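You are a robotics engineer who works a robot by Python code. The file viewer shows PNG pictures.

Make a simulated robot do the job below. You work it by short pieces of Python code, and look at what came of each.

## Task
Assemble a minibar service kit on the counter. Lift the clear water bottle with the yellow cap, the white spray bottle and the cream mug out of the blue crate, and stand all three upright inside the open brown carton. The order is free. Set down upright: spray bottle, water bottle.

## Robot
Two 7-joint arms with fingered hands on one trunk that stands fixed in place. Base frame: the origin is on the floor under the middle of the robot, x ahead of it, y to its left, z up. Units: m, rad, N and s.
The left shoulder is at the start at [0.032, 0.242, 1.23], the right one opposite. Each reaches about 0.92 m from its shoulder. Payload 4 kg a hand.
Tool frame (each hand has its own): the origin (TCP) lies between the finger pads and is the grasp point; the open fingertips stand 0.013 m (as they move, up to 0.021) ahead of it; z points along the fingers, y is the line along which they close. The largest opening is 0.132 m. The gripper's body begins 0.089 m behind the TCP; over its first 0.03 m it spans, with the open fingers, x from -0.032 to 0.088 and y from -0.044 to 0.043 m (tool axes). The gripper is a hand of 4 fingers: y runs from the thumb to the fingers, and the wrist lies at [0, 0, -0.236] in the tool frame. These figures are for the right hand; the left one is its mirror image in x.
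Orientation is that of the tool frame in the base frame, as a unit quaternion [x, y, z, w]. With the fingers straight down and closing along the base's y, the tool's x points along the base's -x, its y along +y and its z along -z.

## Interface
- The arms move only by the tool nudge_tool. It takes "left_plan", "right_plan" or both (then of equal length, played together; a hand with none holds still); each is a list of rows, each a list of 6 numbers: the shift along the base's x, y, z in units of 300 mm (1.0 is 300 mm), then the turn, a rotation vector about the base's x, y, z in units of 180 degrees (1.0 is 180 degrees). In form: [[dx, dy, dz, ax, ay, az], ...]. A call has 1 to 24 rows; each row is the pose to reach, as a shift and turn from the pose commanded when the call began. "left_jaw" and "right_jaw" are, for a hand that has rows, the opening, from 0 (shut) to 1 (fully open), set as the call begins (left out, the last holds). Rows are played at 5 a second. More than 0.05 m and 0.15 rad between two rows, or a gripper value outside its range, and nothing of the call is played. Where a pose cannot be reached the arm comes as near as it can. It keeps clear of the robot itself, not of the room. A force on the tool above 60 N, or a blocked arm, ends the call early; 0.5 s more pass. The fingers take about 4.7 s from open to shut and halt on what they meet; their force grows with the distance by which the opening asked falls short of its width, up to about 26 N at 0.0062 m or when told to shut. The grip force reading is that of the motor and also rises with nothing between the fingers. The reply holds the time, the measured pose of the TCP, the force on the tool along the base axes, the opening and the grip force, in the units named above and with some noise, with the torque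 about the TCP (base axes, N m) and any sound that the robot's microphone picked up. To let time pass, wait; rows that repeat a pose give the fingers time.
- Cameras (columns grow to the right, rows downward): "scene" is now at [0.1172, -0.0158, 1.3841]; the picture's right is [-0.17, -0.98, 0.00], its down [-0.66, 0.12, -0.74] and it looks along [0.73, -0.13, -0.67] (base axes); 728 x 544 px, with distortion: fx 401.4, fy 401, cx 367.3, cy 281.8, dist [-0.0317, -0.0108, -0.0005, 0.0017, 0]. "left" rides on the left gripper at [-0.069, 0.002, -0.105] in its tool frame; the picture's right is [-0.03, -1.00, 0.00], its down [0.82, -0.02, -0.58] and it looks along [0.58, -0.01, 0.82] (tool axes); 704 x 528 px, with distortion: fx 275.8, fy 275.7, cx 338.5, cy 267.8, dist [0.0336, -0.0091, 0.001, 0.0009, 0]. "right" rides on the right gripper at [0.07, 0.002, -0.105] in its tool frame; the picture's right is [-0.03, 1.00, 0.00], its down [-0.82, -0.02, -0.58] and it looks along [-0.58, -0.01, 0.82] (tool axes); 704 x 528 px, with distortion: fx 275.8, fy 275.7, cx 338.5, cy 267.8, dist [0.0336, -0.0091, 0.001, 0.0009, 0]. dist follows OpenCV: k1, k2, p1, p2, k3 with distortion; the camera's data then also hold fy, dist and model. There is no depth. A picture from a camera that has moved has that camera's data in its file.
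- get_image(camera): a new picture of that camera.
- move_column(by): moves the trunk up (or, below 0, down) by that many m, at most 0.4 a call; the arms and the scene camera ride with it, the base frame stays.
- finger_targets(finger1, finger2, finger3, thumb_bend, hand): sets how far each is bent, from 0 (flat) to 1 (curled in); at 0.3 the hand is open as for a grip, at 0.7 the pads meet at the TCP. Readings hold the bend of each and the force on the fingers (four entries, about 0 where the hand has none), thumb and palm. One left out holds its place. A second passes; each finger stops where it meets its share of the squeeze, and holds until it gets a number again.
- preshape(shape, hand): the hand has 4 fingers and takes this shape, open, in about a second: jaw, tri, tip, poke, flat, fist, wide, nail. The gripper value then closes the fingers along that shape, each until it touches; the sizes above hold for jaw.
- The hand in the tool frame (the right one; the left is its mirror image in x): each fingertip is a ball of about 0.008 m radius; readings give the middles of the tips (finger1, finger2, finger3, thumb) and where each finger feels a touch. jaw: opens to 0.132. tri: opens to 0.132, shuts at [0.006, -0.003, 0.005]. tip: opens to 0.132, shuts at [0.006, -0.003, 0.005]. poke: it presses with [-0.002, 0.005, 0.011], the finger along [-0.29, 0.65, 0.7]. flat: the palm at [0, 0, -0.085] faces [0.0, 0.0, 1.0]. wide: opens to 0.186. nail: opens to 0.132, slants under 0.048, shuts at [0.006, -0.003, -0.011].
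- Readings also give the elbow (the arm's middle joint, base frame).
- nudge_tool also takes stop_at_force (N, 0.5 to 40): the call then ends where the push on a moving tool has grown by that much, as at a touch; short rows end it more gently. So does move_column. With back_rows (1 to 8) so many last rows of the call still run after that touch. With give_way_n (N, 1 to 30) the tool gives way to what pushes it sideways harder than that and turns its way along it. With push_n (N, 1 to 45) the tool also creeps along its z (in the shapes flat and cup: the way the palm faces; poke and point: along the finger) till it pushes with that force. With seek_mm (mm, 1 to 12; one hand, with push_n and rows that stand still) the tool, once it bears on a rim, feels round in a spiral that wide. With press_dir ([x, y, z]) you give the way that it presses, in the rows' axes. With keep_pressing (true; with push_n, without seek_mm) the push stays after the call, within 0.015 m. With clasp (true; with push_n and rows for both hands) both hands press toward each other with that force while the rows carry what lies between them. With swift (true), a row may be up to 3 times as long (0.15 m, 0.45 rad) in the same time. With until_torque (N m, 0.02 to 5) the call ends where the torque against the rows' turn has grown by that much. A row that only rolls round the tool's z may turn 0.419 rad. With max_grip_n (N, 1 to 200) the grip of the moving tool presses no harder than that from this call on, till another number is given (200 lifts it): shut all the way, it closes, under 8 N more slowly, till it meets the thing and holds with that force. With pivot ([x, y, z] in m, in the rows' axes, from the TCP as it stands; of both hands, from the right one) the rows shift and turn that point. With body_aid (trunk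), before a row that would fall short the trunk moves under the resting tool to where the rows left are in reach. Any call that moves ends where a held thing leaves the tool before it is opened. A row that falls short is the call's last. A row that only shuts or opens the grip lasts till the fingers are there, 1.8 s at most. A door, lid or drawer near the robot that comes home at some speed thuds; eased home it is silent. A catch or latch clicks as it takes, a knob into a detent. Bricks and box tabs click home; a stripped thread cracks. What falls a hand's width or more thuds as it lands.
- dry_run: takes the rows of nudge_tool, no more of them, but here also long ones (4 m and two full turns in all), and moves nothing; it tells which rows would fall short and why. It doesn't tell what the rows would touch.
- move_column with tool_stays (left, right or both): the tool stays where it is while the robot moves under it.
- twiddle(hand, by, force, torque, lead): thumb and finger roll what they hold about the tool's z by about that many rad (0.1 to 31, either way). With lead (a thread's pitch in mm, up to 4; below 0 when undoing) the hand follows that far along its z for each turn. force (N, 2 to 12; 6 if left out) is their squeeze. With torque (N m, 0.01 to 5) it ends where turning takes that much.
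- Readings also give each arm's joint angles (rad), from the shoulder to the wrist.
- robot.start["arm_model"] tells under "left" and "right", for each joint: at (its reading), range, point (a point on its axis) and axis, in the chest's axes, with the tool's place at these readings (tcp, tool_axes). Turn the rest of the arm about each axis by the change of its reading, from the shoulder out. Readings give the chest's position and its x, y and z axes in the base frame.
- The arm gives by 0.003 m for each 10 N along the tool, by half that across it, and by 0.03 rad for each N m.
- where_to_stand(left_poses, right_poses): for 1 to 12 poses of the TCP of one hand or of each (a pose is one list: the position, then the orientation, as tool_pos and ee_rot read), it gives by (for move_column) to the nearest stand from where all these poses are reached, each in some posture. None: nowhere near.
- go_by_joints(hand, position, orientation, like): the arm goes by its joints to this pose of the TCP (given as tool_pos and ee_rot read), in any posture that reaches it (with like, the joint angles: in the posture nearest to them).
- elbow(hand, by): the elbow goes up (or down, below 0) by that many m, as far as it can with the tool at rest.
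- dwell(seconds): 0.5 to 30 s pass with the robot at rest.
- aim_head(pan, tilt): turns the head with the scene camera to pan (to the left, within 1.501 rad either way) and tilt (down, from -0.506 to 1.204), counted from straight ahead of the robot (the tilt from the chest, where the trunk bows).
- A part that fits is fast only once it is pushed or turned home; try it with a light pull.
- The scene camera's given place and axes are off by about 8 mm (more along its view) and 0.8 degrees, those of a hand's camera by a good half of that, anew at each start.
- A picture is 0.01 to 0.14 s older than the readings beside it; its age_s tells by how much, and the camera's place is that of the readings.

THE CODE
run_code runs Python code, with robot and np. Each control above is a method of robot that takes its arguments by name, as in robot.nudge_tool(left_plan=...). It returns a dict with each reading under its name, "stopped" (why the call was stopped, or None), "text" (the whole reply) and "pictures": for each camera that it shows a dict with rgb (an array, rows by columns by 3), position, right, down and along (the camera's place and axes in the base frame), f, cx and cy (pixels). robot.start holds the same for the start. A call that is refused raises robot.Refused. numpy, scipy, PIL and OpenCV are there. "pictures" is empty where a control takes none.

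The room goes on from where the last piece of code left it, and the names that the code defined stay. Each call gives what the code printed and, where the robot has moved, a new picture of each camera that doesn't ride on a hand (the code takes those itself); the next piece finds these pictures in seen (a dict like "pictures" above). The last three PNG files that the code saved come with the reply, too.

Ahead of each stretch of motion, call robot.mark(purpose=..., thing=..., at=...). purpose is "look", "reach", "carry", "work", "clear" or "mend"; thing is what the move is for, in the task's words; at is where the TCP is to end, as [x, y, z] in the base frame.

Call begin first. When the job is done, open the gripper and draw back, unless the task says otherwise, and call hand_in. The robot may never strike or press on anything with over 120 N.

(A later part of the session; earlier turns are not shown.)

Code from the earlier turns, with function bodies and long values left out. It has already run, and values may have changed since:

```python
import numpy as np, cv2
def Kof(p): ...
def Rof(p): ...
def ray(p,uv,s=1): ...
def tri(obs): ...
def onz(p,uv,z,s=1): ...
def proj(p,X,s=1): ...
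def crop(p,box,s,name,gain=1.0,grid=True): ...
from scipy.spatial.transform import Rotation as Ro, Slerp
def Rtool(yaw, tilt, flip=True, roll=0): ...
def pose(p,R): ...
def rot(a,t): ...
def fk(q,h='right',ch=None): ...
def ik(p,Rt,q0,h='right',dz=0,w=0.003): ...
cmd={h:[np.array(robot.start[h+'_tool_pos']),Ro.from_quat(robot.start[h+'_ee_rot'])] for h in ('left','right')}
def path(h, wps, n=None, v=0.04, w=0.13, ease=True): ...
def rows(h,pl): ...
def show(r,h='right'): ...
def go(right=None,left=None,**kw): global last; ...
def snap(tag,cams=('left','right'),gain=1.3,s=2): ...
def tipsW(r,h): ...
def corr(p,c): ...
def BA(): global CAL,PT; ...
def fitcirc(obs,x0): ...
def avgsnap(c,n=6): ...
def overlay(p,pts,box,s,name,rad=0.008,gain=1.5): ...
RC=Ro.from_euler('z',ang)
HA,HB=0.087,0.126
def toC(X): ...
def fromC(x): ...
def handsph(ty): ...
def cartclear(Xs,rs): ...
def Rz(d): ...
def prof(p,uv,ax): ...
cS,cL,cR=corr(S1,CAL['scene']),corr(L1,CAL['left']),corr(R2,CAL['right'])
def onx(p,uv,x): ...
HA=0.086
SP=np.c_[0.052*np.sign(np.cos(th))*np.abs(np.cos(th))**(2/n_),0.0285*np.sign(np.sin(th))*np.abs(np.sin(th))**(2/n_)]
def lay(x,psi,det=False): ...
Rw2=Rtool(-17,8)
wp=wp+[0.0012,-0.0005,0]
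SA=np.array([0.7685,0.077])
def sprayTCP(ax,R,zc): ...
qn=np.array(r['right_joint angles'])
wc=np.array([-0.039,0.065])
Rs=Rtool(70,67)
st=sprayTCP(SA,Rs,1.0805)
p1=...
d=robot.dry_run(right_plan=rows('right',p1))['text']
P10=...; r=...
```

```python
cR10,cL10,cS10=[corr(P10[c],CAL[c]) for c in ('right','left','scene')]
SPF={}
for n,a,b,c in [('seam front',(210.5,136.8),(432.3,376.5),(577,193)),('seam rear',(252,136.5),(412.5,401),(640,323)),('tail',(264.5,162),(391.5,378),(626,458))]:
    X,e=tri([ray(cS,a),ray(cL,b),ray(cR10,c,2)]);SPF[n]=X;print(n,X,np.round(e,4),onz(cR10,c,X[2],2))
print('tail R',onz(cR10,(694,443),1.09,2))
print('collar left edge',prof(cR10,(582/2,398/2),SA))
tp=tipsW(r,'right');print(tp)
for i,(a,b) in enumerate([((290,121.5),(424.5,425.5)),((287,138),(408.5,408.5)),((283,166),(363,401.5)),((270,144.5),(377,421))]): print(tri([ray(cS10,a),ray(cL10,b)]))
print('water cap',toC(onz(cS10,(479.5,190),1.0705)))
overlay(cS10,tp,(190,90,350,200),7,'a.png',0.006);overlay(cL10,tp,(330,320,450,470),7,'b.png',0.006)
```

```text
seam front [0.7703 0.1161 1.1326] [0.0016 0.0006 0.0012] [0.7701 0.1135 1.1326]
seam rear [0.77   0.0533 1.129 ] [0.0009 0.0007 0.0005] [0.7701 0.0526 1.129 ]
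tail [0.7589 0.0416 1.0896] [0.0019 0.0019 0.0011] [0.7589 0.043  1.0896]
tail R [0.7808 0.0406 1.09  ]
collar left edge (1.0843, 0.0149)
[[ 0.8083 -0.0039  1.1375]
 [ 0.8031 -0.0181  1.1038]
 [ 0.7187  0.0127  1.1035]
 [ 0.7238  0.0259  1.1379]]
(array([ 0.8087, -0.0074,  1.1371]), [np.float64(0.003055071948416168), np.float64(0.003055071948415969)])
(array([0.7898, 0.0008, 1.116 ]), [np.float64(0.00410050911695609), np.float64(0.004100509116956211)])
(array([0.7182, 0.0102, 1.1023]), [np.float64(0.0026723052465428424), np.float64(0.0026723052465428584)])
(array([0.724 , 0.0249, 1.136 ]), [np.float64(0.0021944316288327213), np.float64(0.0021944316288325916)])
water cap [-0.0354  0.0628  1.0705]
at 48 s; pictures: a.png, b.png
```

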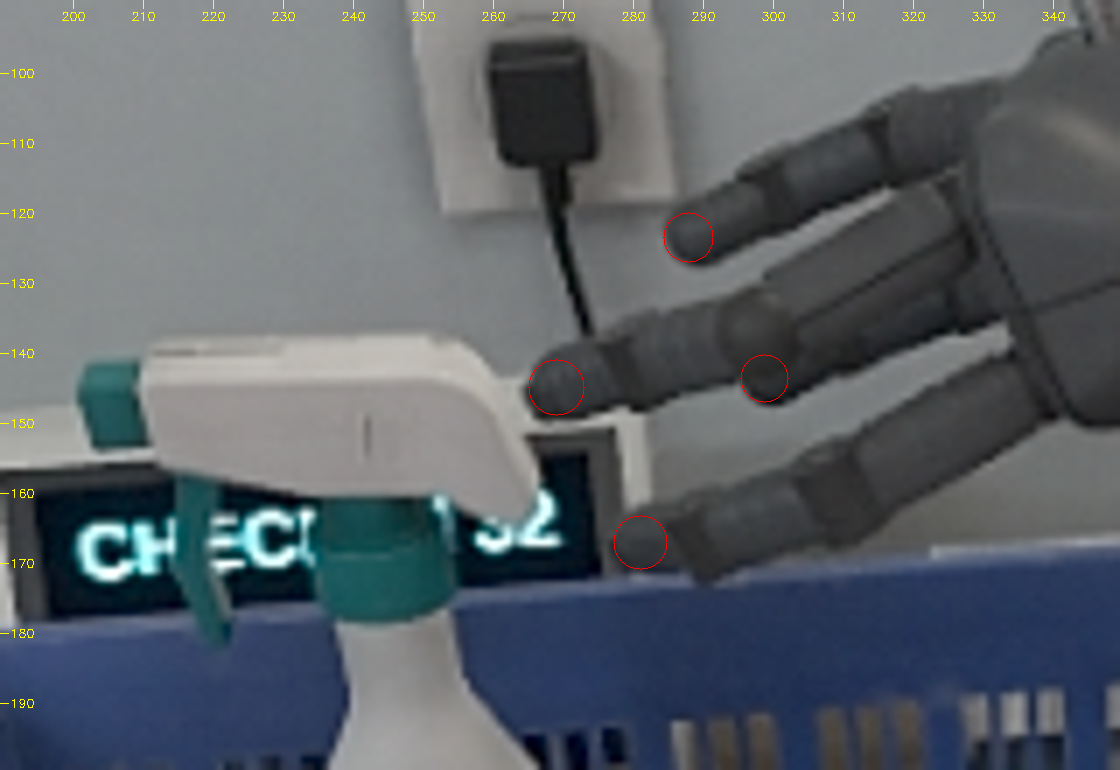

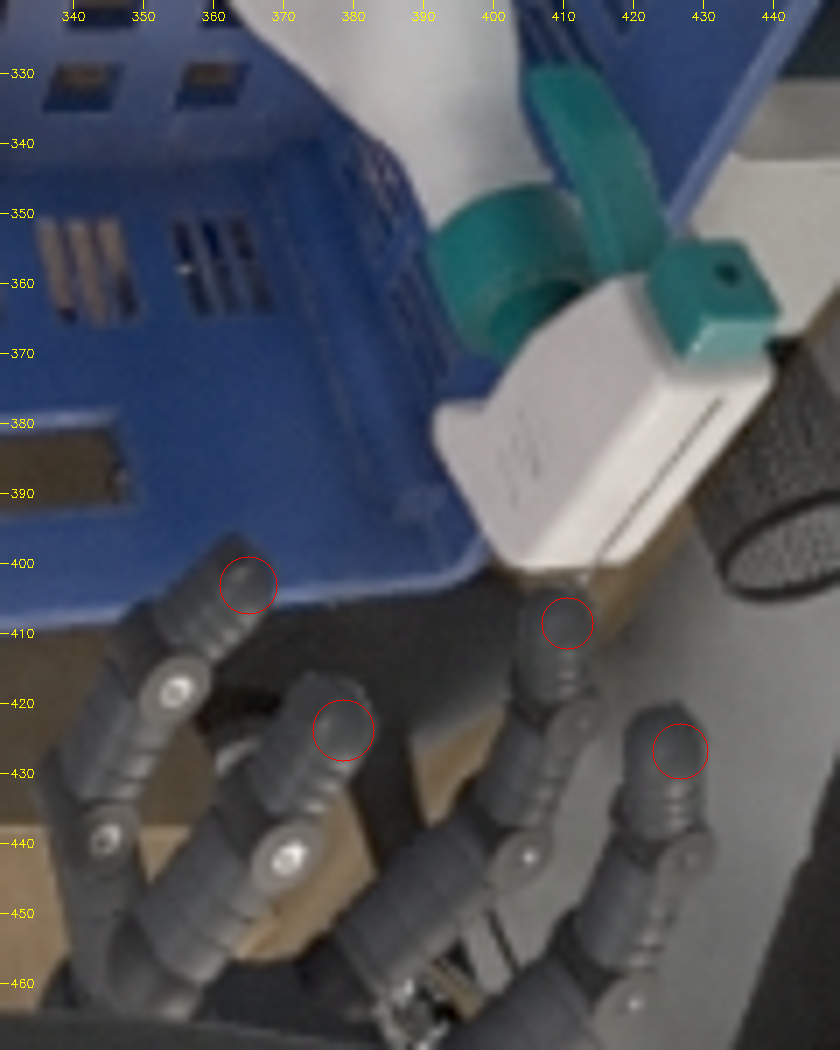

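```python
SA=np.array([0.7697,0.076]);st=sprayTCP(SA+[0.001,0],Rs,1.0808)
robot.mark(purpose='reach',thing='white spray bottle',at=list(map(float,st)))
r=go(right=path('right',[(st,Rs)],v=0.02),right_jaw=0.42)
P11=snap('11',('right',))
cR11,cL11,cS11=[corr(P11[c],CAL[c]) for c in ('right','left','scene')]
tp=tipsW(r,'right');print(tp);mid=[(tp[0]+tp[3])/2,(tp[1]+tp[2])/2]
overlay(cS11,list(tp)+mid,(190,100,320,200),8,'a.png',0.004);overlay(cL11,list(tp)+mid,(340,310,470,420),8,'b.png',0.004)
```

```text
t 50.1 stopped None
  tool_pos [0.7689, 0.0811, 1.0997]
  ee_rot [0.682, 0.481, 0.45, -0.317]
  contact_force [-1.6, -0.6, 0.4]
  moment [0.02, 0.0, -0.02]
  finger_gap 0.0556
  gripper_force 0.0
  bend [0.53, 0.53, 0.53, 0.53]
  finger forces [0.0, 0.0, 0.0, 0.0, 0.1, 0.0]
  fingertips [[0.0186, 0.0362, 0.0057], [-0.0175, 0.035, 0.0035], [-0.018, -0.0362, 0.0057], [0.0197, -0.0357, 0.0053]]
  joint angles [1.414, 0.024, -0.963, 0.508, 1.934, -0.955, 0.442]
  chest [0.0125, -0.0003, 1.2327] {"right joints allow a turn about the tool's z of": [2.618, -3.491]}
[[0.8072 0.0808 1.1146]
 [0.8006 0.0659 1.0823]
 [0.7342 0.0915 1.0809]
 [0.7395 0.105  1.1157]]
at 50 s; pictures: scene, right_11.png, a.png, b.png
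```

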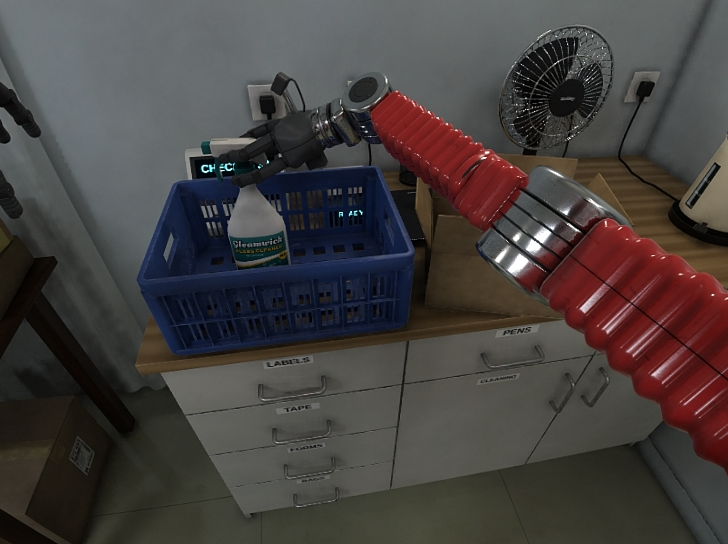

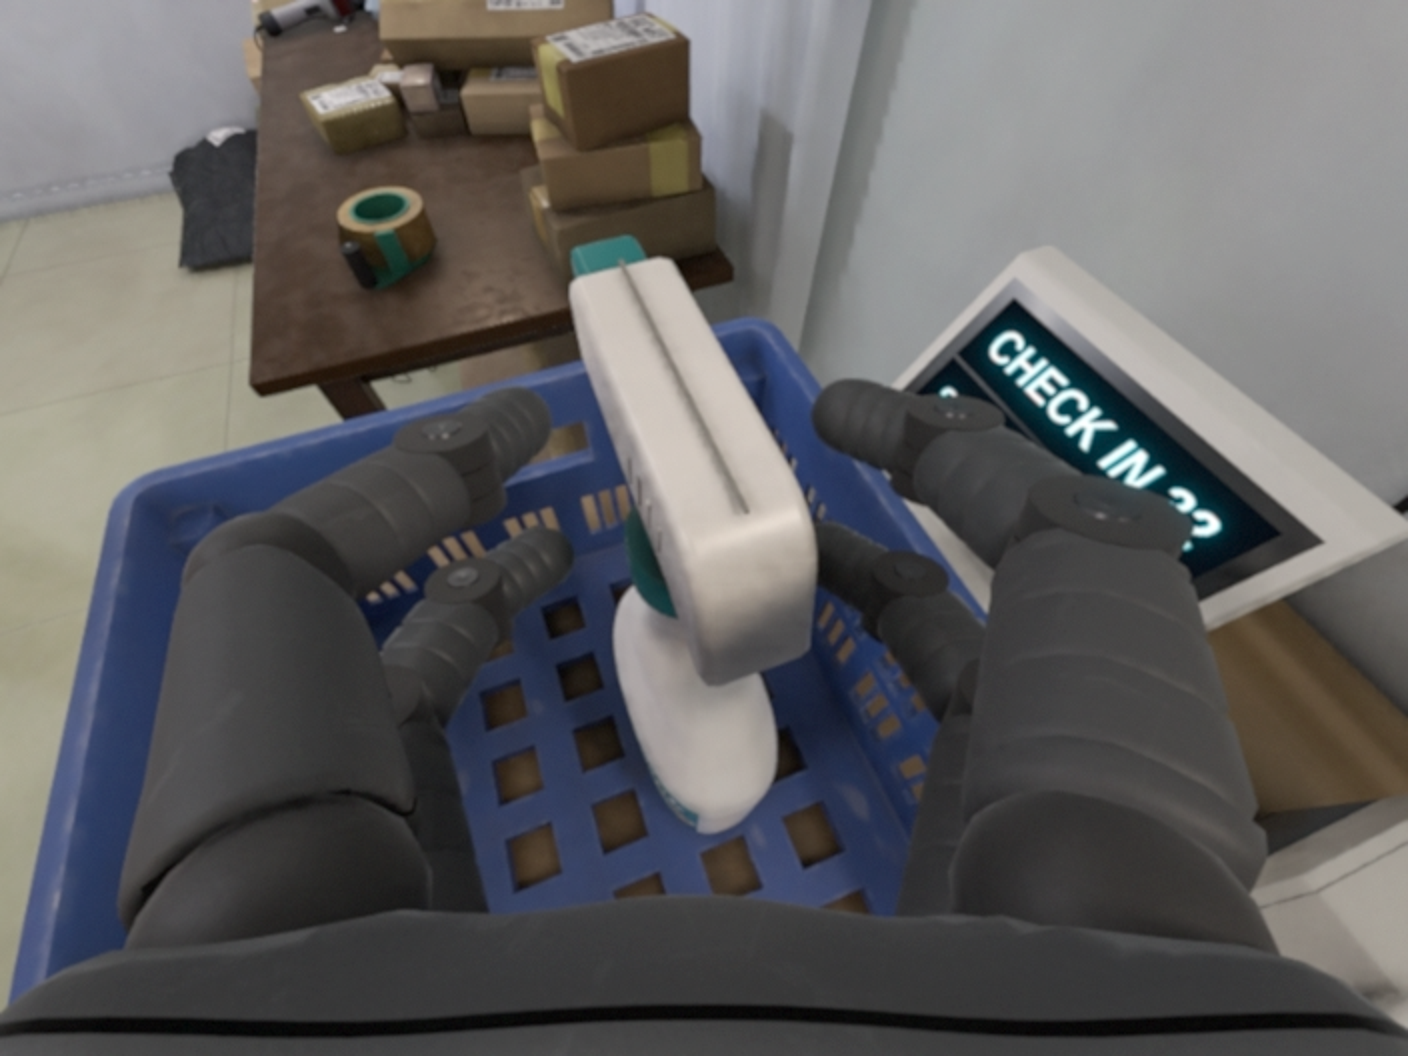

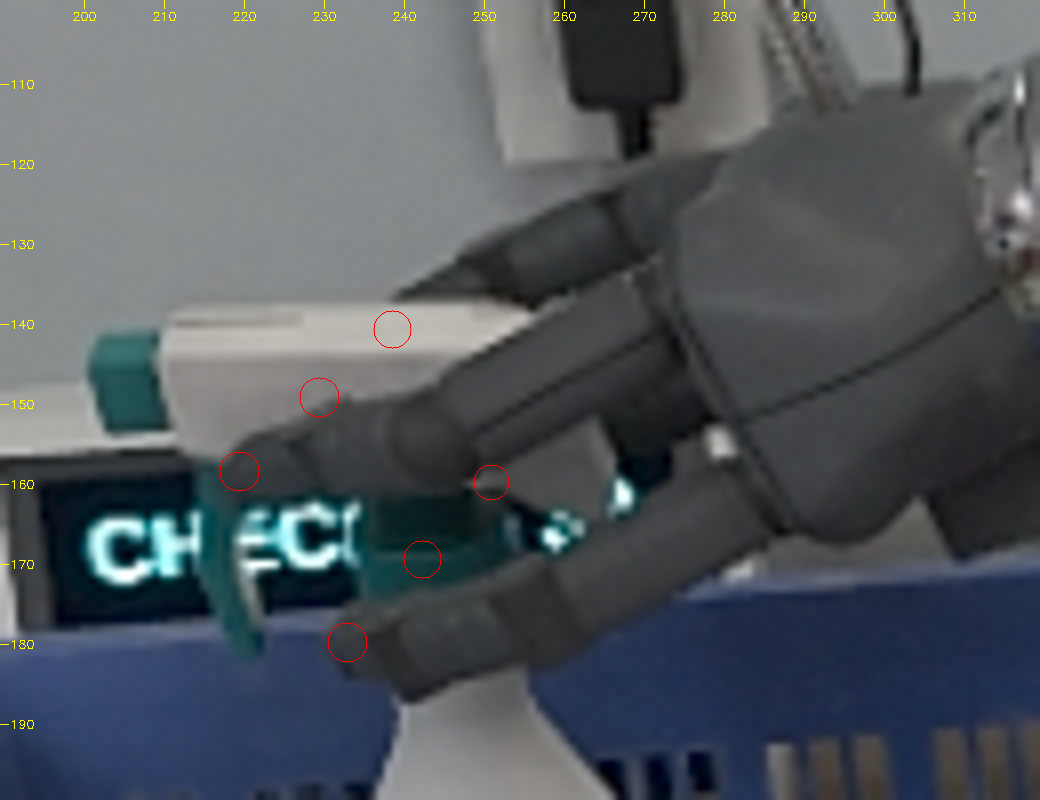

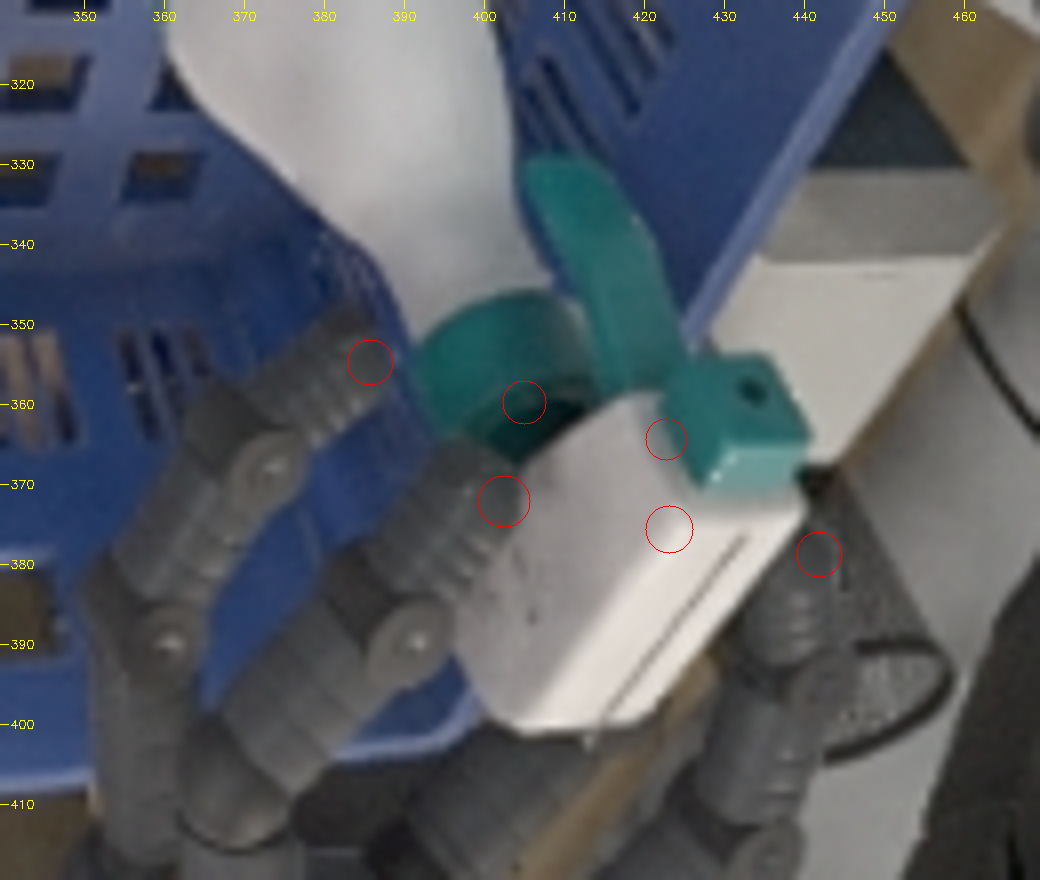

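```python
r=go(right=[tuple(cmd['right'])],right_jaw=0.0,max_grip_n=20)
P12=snap('12',('right',))
crop(P12['scene'],(180,100,330,280),6,'a.png',1.4);crop(P12['left'],(320,240,470,420),6,'b.png',1.4)
```

```text
t 52.4 stopped None
  tool_pos [0.7675, 0.0794, 1.0985]
  ee_rot [0.682, 0.481, 0.451, -0.316]
  contact_force [-0.2, 1.0, 0.0]
  moment [-0.08, 0.0, 0.04]
  finger_gap 0.0277
  gripper_force 19.7
  bend [0.66, 0.62, 0.64, 0.61]
  finger forces [16.4, 16.9, 16.5, 0.1, 15.7, 0.1]
  fingertips [[0.0181, 0.0162, 0.0034], [-0.0185, 0.0224, 0.0044], [-0.0182, -0.0193, 0.0044], [0.0188, -0.0201, 0.0031]]
  joint angles [1.414, 0.024, -0.963, 0.508, 1.934, -0.956, 0.442]
  chest [0.0126, -0.0001, 1.2327] {'left_mean force': [-0.08, 0.13, -0.11], 'right_mean force': [0.02, -0.29, 0.09], 'right_touch': [[0.0176, 0.0115, 0.003], [-0.0179, 0.0179, 0.0051], [-0.0175, -0.0136, 0.005], [0.0185, -0.0156, 0.0067]], "right joints allow a turn about the tool's z of": [2.618, -3.491]}
at 52 s; pictures: scene, right_12.png, a.png, b.png
```

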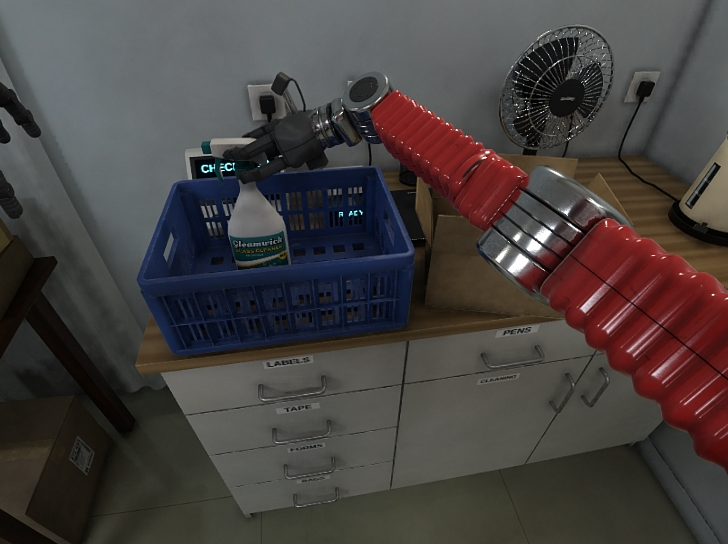

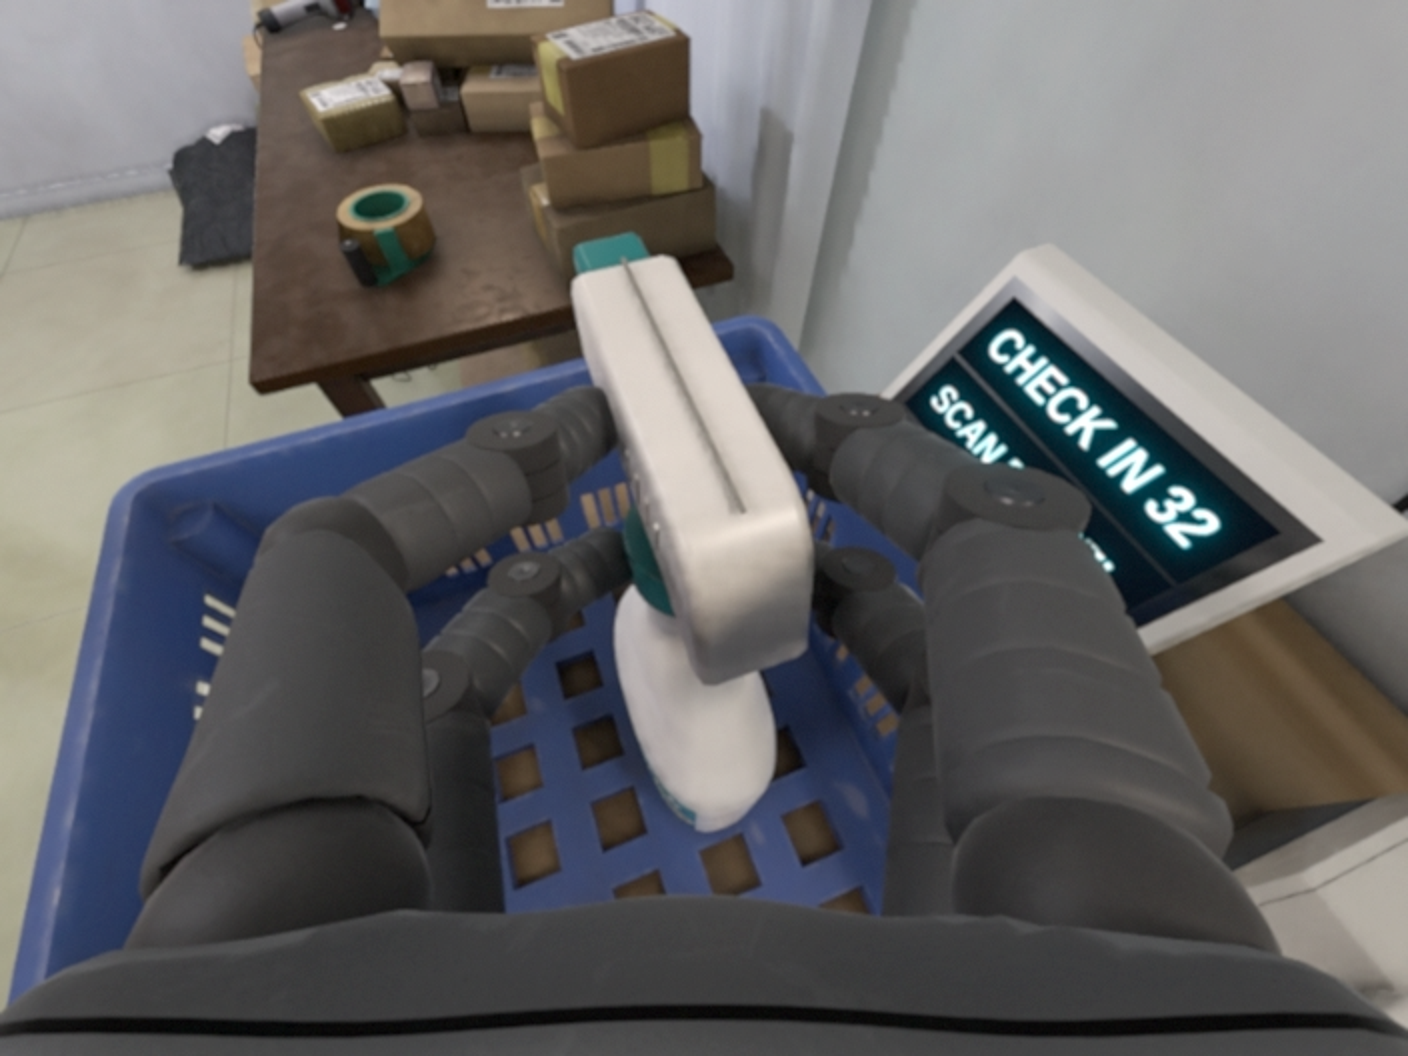

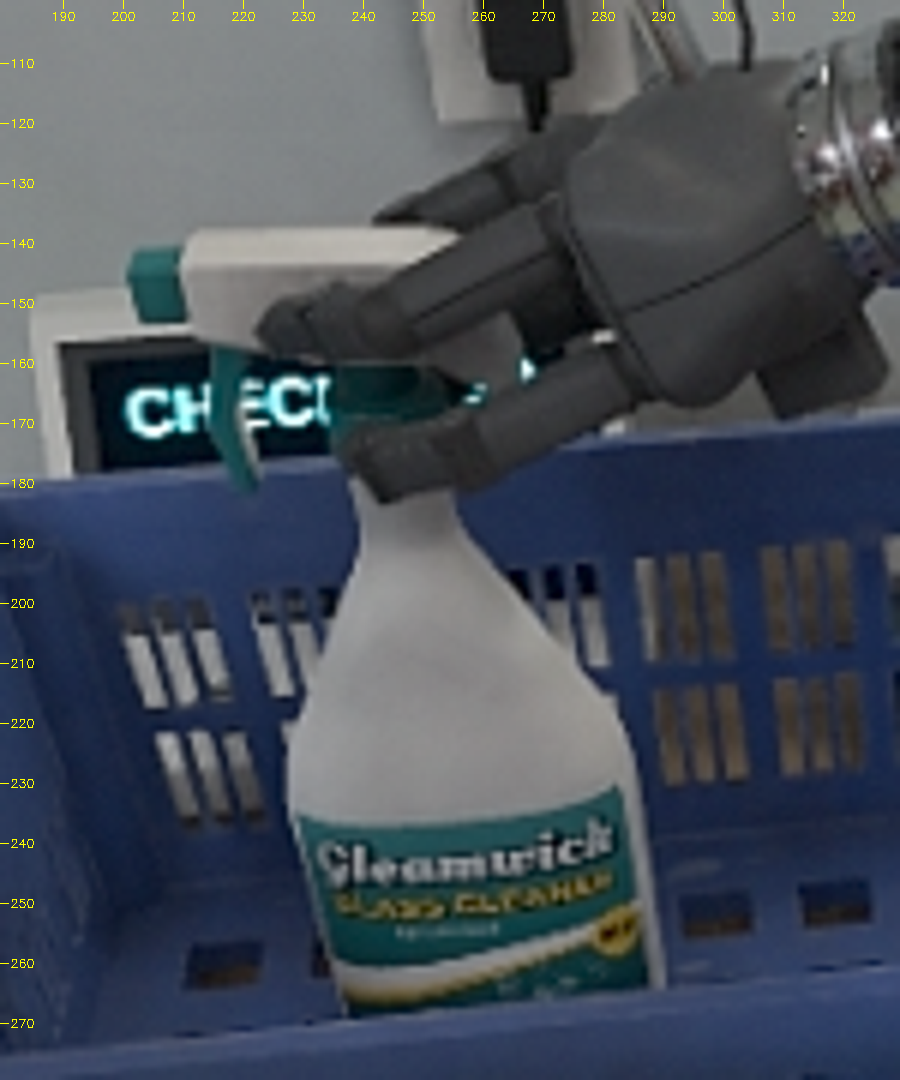

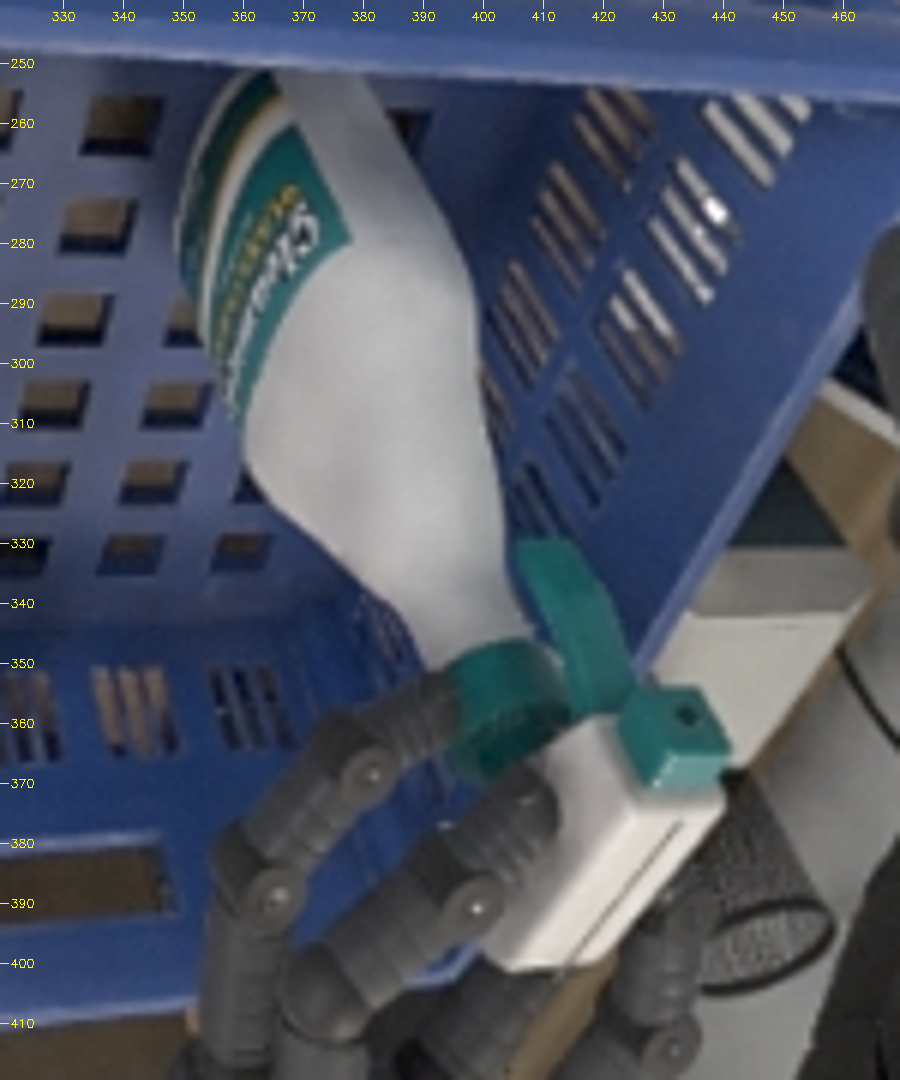

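```python
Rs2=Rz(-16)*Rs
sp=sprayTCP(fromC((0.0405,0.05,0))[:2]+[0.001,0],Rs2,1.0808-0.007);print(sp)
robot.mark(purpose='carry',thing='white spray bottle',at=list(map(float,sp)))
r=go(right=path('right',[(st+[-0.002,0,0.04],Rs)],v=0.015))
P13=snap('13',('right',))
p2=path('right',[((0.745,0.045,1.25),Rz(-7)*Rs),((0.722,-0.06,1.325),Rz(-13)*Rs),((0.722,-0.2,1.335),Rs2),((0.724,-0.295,1.315),Rs2),((sp[0],sp[1],1.255),Rs2)],v=0.03)
print(len(p2),robot.dry_run(right_plan=rows('right',p2))['text']);print(np.array([toC(p) for p,_ in p2]))
```

```text
[ 0.7248 -0.3237  1.0923]
t 54.4 stopped None
  tool_pos [0.7673, 0.079, 1.1383]
  ee_rot [0.682, 0.48, 0.452, -0.317]
  contact_force [-0.2, -0.5, -7.7]
  moment [-0.03, 0.02, -0.02]
  finger_gap 0.0277
  gripper_force 19.9
  bend [0.66, 0.62, 0.64, 0.61]
  finger forces [16.2, 17.1, 16.5, 0.0, 16.0, 0.0]
  fingertips [[0.0181, 0.0162, 0.0034], [-0.0185, 0.0224, 0.0044], [-0.0182, -0.0193, 0.0044], [0.0188, -0.0201, 0.0031]]
  joint angles [1.473, 0.056, -1.012, 0.567, 1.955, -0.962, 0.532]
  chest [0.0134, 0.0009, 1.2315] {'right_touch': [[0.0186, 0.0115, 0.0033], [-0.018, 0.0169, 0.0057], [-0.0173, -0.0149, 0.0039], [0.0197, -0.0153, 0.0055]], "right joints allow a turn about the tool's z of": [2.443, -3.491]}
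20 every row is in reach
right fingertips at the last pose, as now bent (base frame): [[0.743, -0.324, 1.27], [0.739, -0.339, 1.237], [0.706, -0.315, 1.237], [0.714, -0.302, 1.271]]
[[-0.039   0.4489  1.154 ]
 [-0.0424  0.443   1.1805]
 [-0.0453  0.433   1.2093]
 [-0.0474  0.4206  1.2349]
 [-0.049   0.4067  1.2572]
 [-0.0497  0.3865  1.2791]
 [-0.049   0.3611  1.2995]
 [-0.0461  0.3334  1.3157]
 [-0.0403  0.3065  1.3247]
 [-0.0322  0.2802  1.3283]
 [-0.0235  0.252   1.3312]
 [-0.0146  0.2228  1.3334]
 [-0.0056  0.1935  1.3347]
 [ 0.0032  0.1649  1.3349]
 [ 0.0131  0.1341  1.3318]
 [ 0.0231  0.1043  1.325 ]
 [ 0.0308  0.0815  1.3156]
 [ 0.0359  0.0663  1.297 ]
 [ 0.0392  0.0566  1.2707]
 [ 0.0404  0.0532  1.255 ]]
at 54 s; pictures: scene, right_13.png
```

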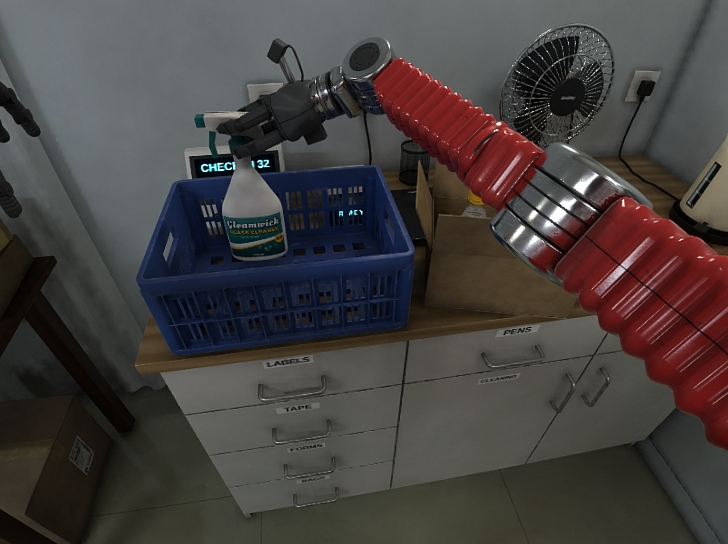

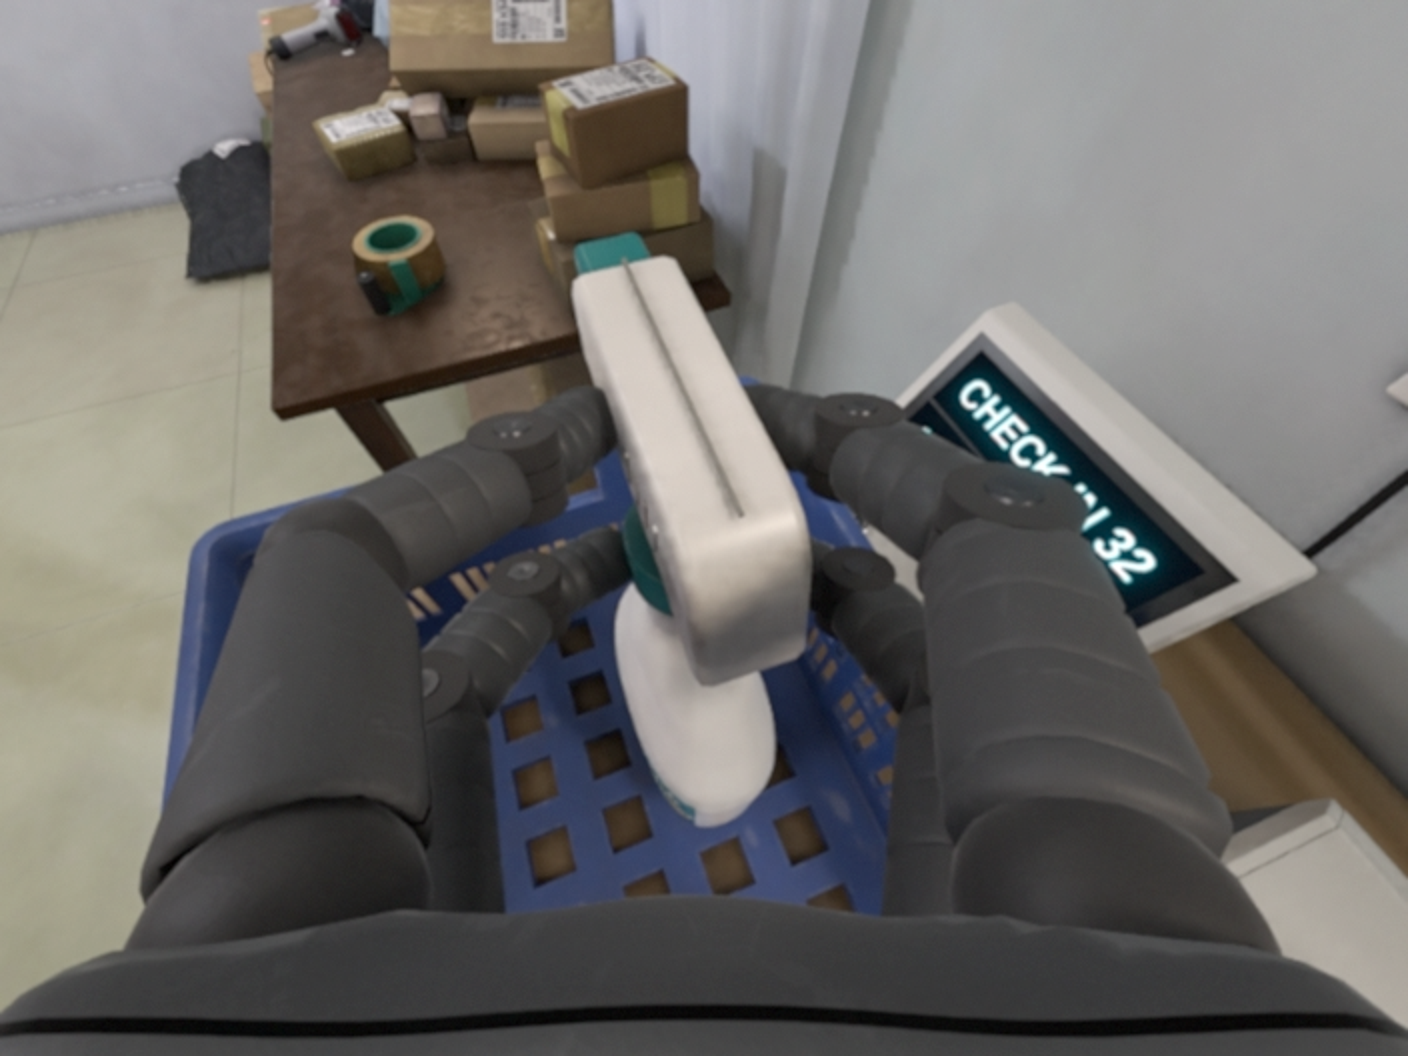

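```python
r=go(right=p2)
P14=snap('14',())
cR14,cL14,cS14=[corr(P14[c],CAL[c]) for c in ('right','left','scene')]
Rq=Ro.from_quat(r['right_ee_rot']);ax=np.array(r['right_tool_pos'])+Rq.apply([-.018,0.002,.005]);print('axis',toC(ax))
ring=lambda z:[np.r_[ax[:2],z]+Rz(74).apply([u,v,0]) for u,v in SP[::2]]
rim=[fromC((a,b,.981)) for a in (-HA,HA) for b in np.linspace(-HB,HB,9)]
pts=ring(ax[2]-0.219)+ring(ax[2]-0.117)+rim
overlay(cR14,pts,(150,150,550,460),3,'a.png',0.001);overlay(cS14,pts,(400,0,660,260),4,'b.png',0.001)
```

```text
t 59.0 stopped None
  tool_pos [0.7234, -0.3241, 1.2544]
  ee_rot [0.745, 0.378, 0.488, -0.251]
  contact_force [-0.6, -0.1, -8.0]
  moment [-0.03, 0.04, -0.01]
  finger_gap 0.0275
  gripper_force 20.2
  bend [0.66, 0.62, 0.63, 0.61]
  finger forces [16.3, 17.1, 16.4, 0.1, 16.1, 0.1]
  fingertips [[0.0181, 0.0162, 0.0034], [-0.0185, 0.0224, 0.0044], [-0.0182, -0.0193, 0.0044], [0.0188, -0.0201, 0.0031]]
  joint angles [1.534, 0.829, -0.958, 0.979, 2.068, -1.192, 0.703]
  chest [0.0133, 0.0007, 1.2313] {'right_touch': [[0.0179, 0.0102, 0.0031], [-0.0175, 0.0169, 0.0052], [-0.0179, -0.0153, 0.0049], [0.0194, -0.0148, 0.0053]], "right joints allow a turn about the tool's z of": [2.443, -3.665]}
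axis [0.0401 0.0494 1.2359]
at 59 s; pictures: scene, a.png, b.png
```

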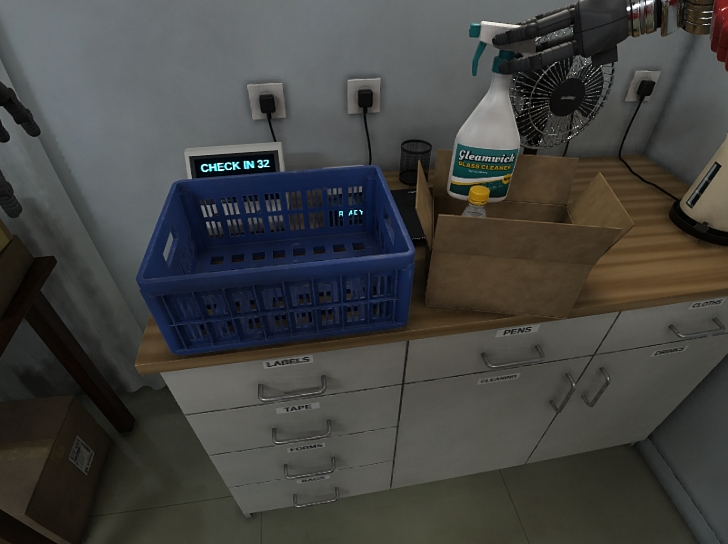

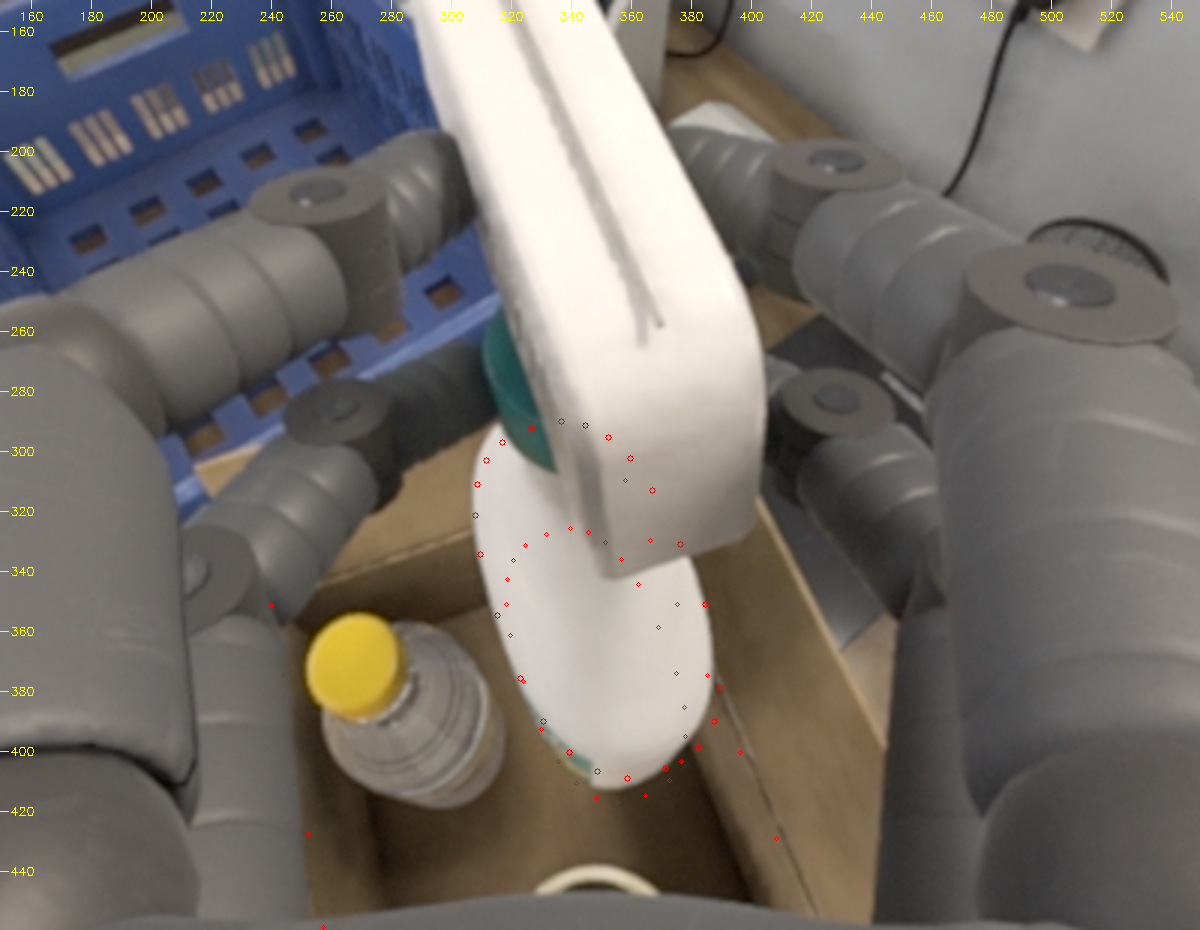

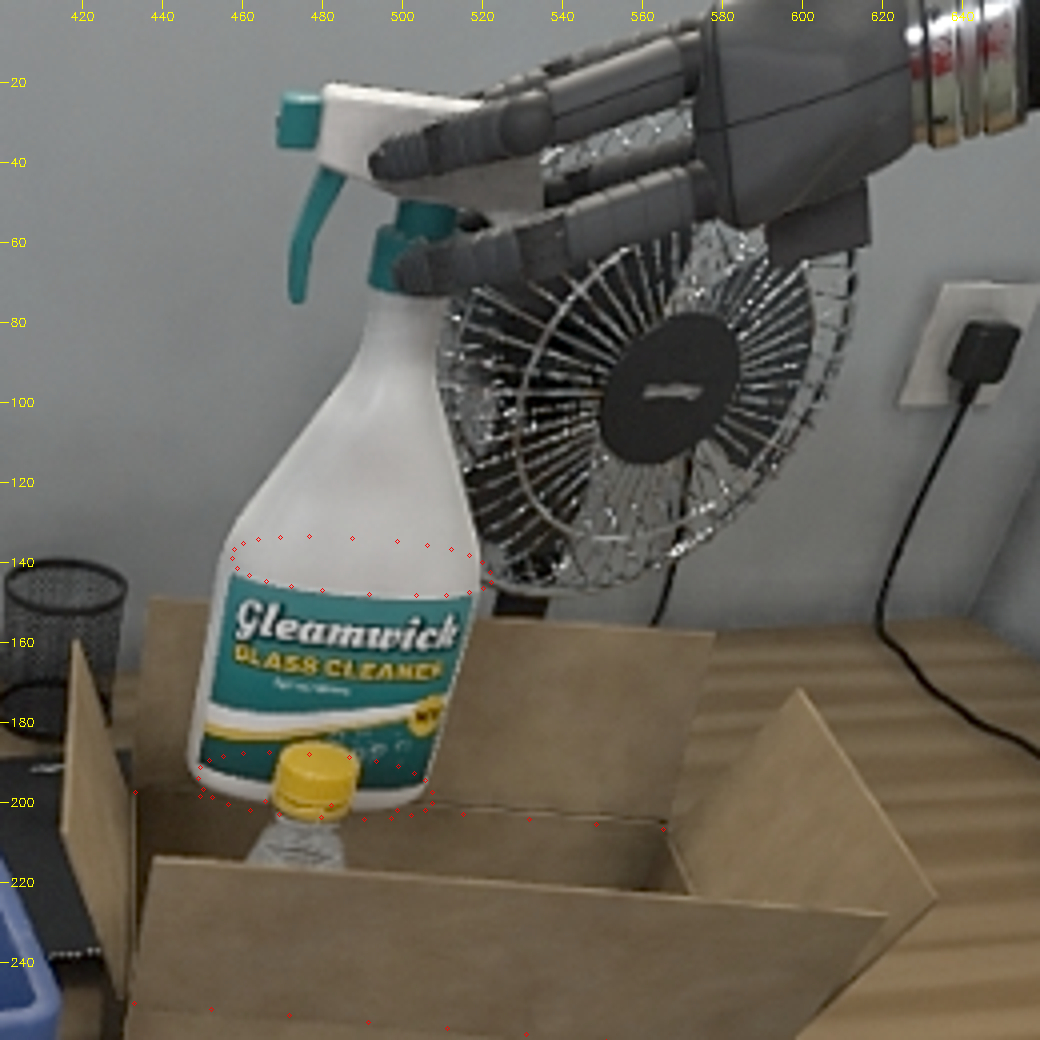

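```python
sp[:2]+=RC.apply([0.0005,-0.001,0])[:2]
r=go(right=path('right',[((sp[0],sp[1],1.102),Rs2)],v=0.025))
if not r['stopped'] and r['right_contact_force'][2]<-5:
    r=go(right=path('right',[((sp[0],sp[1],1.0903),Rs2)],v=0.0025,ease=False),stop_at_force=12)
P15=snap('15',('right',))
```

```text
t 61.0 stopped None
  tool_pos [0.7237, -0.3259, 1.1014]
  ee_rot [0.746, 0.377, 0.489, -0.25]
  contact_force [-1.0, -0.4, -8.5]
  moment [0.0, 0.05, 0.02]
  finger_gap 0.0275
  gripper_force 20.1
  bend [0.66, 0.62, 0.63, 0.61]
  finger forces [16.5, 17.1, 17.2, 0.0, 15.9, 0.0]
  fingertips [[0.0181, 0.0162, 0.0034], [-0.0185, 0.0224, 0.0044], [-0.0182, -0.0193, 0.0044], [0.0188, -0.0201, 0.0031]]
  joint angles [1.229, 0.862, -0.925, 1.045, 2.145, -1.023, 0.49]
  chest [0.013, 0.0006, 1.2318] {'right_touch': [[0.0182, 0.0108, 0.0032], [-0.0177, 0.0166, 0.0051], [-0.0176, -0.0148, 0.0047], [0.0199, -0.0148, 0.0045]], "right joints allow a turn about the tool's z of": [2.618, -3.491]}
t 62.4 stopped None
  tool_pos [0.7238, -0.3253, 1.0931]
  ee_rot [0.745, 0.377, 0.49, -0.252]
  contact_force [0.0, 1.4, -4.9]
  moment [0.0, 0.08, 0.0]
  finger_gap 0.0275
  gripper_force 20.2
  bend [0.66, 0.62, 0.63, 0.61]
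  finger forces [16.7, 16.9, 17.3, 0.1, 15.7, 0.0]
  fingertips [[0.0181, 0.0162, 0.0034], [-0.0185, 0.0224, 0.0044], [-0.0182, -0.0193, 0.0044], [0.0188, -0.0201, 0.0031]]
  joint angles [1.21, 0.855, -0.918, 1.037, 2.149, -1.019, 0.471]
  chest [0.0133, -0.0012, 1.2325] {'right_touch': [[0.019, 0.0108, 0.0034], [-0.0173, 0.0169, 0.0053], [-0.0183, -0.0154, 0.0052], [0.0194, -0.0146, 0.0047]], "right joints allow a turn about the tool's z of": [2.793, -3.491]}
at 62 s; pictures: scene, right_15.png
```

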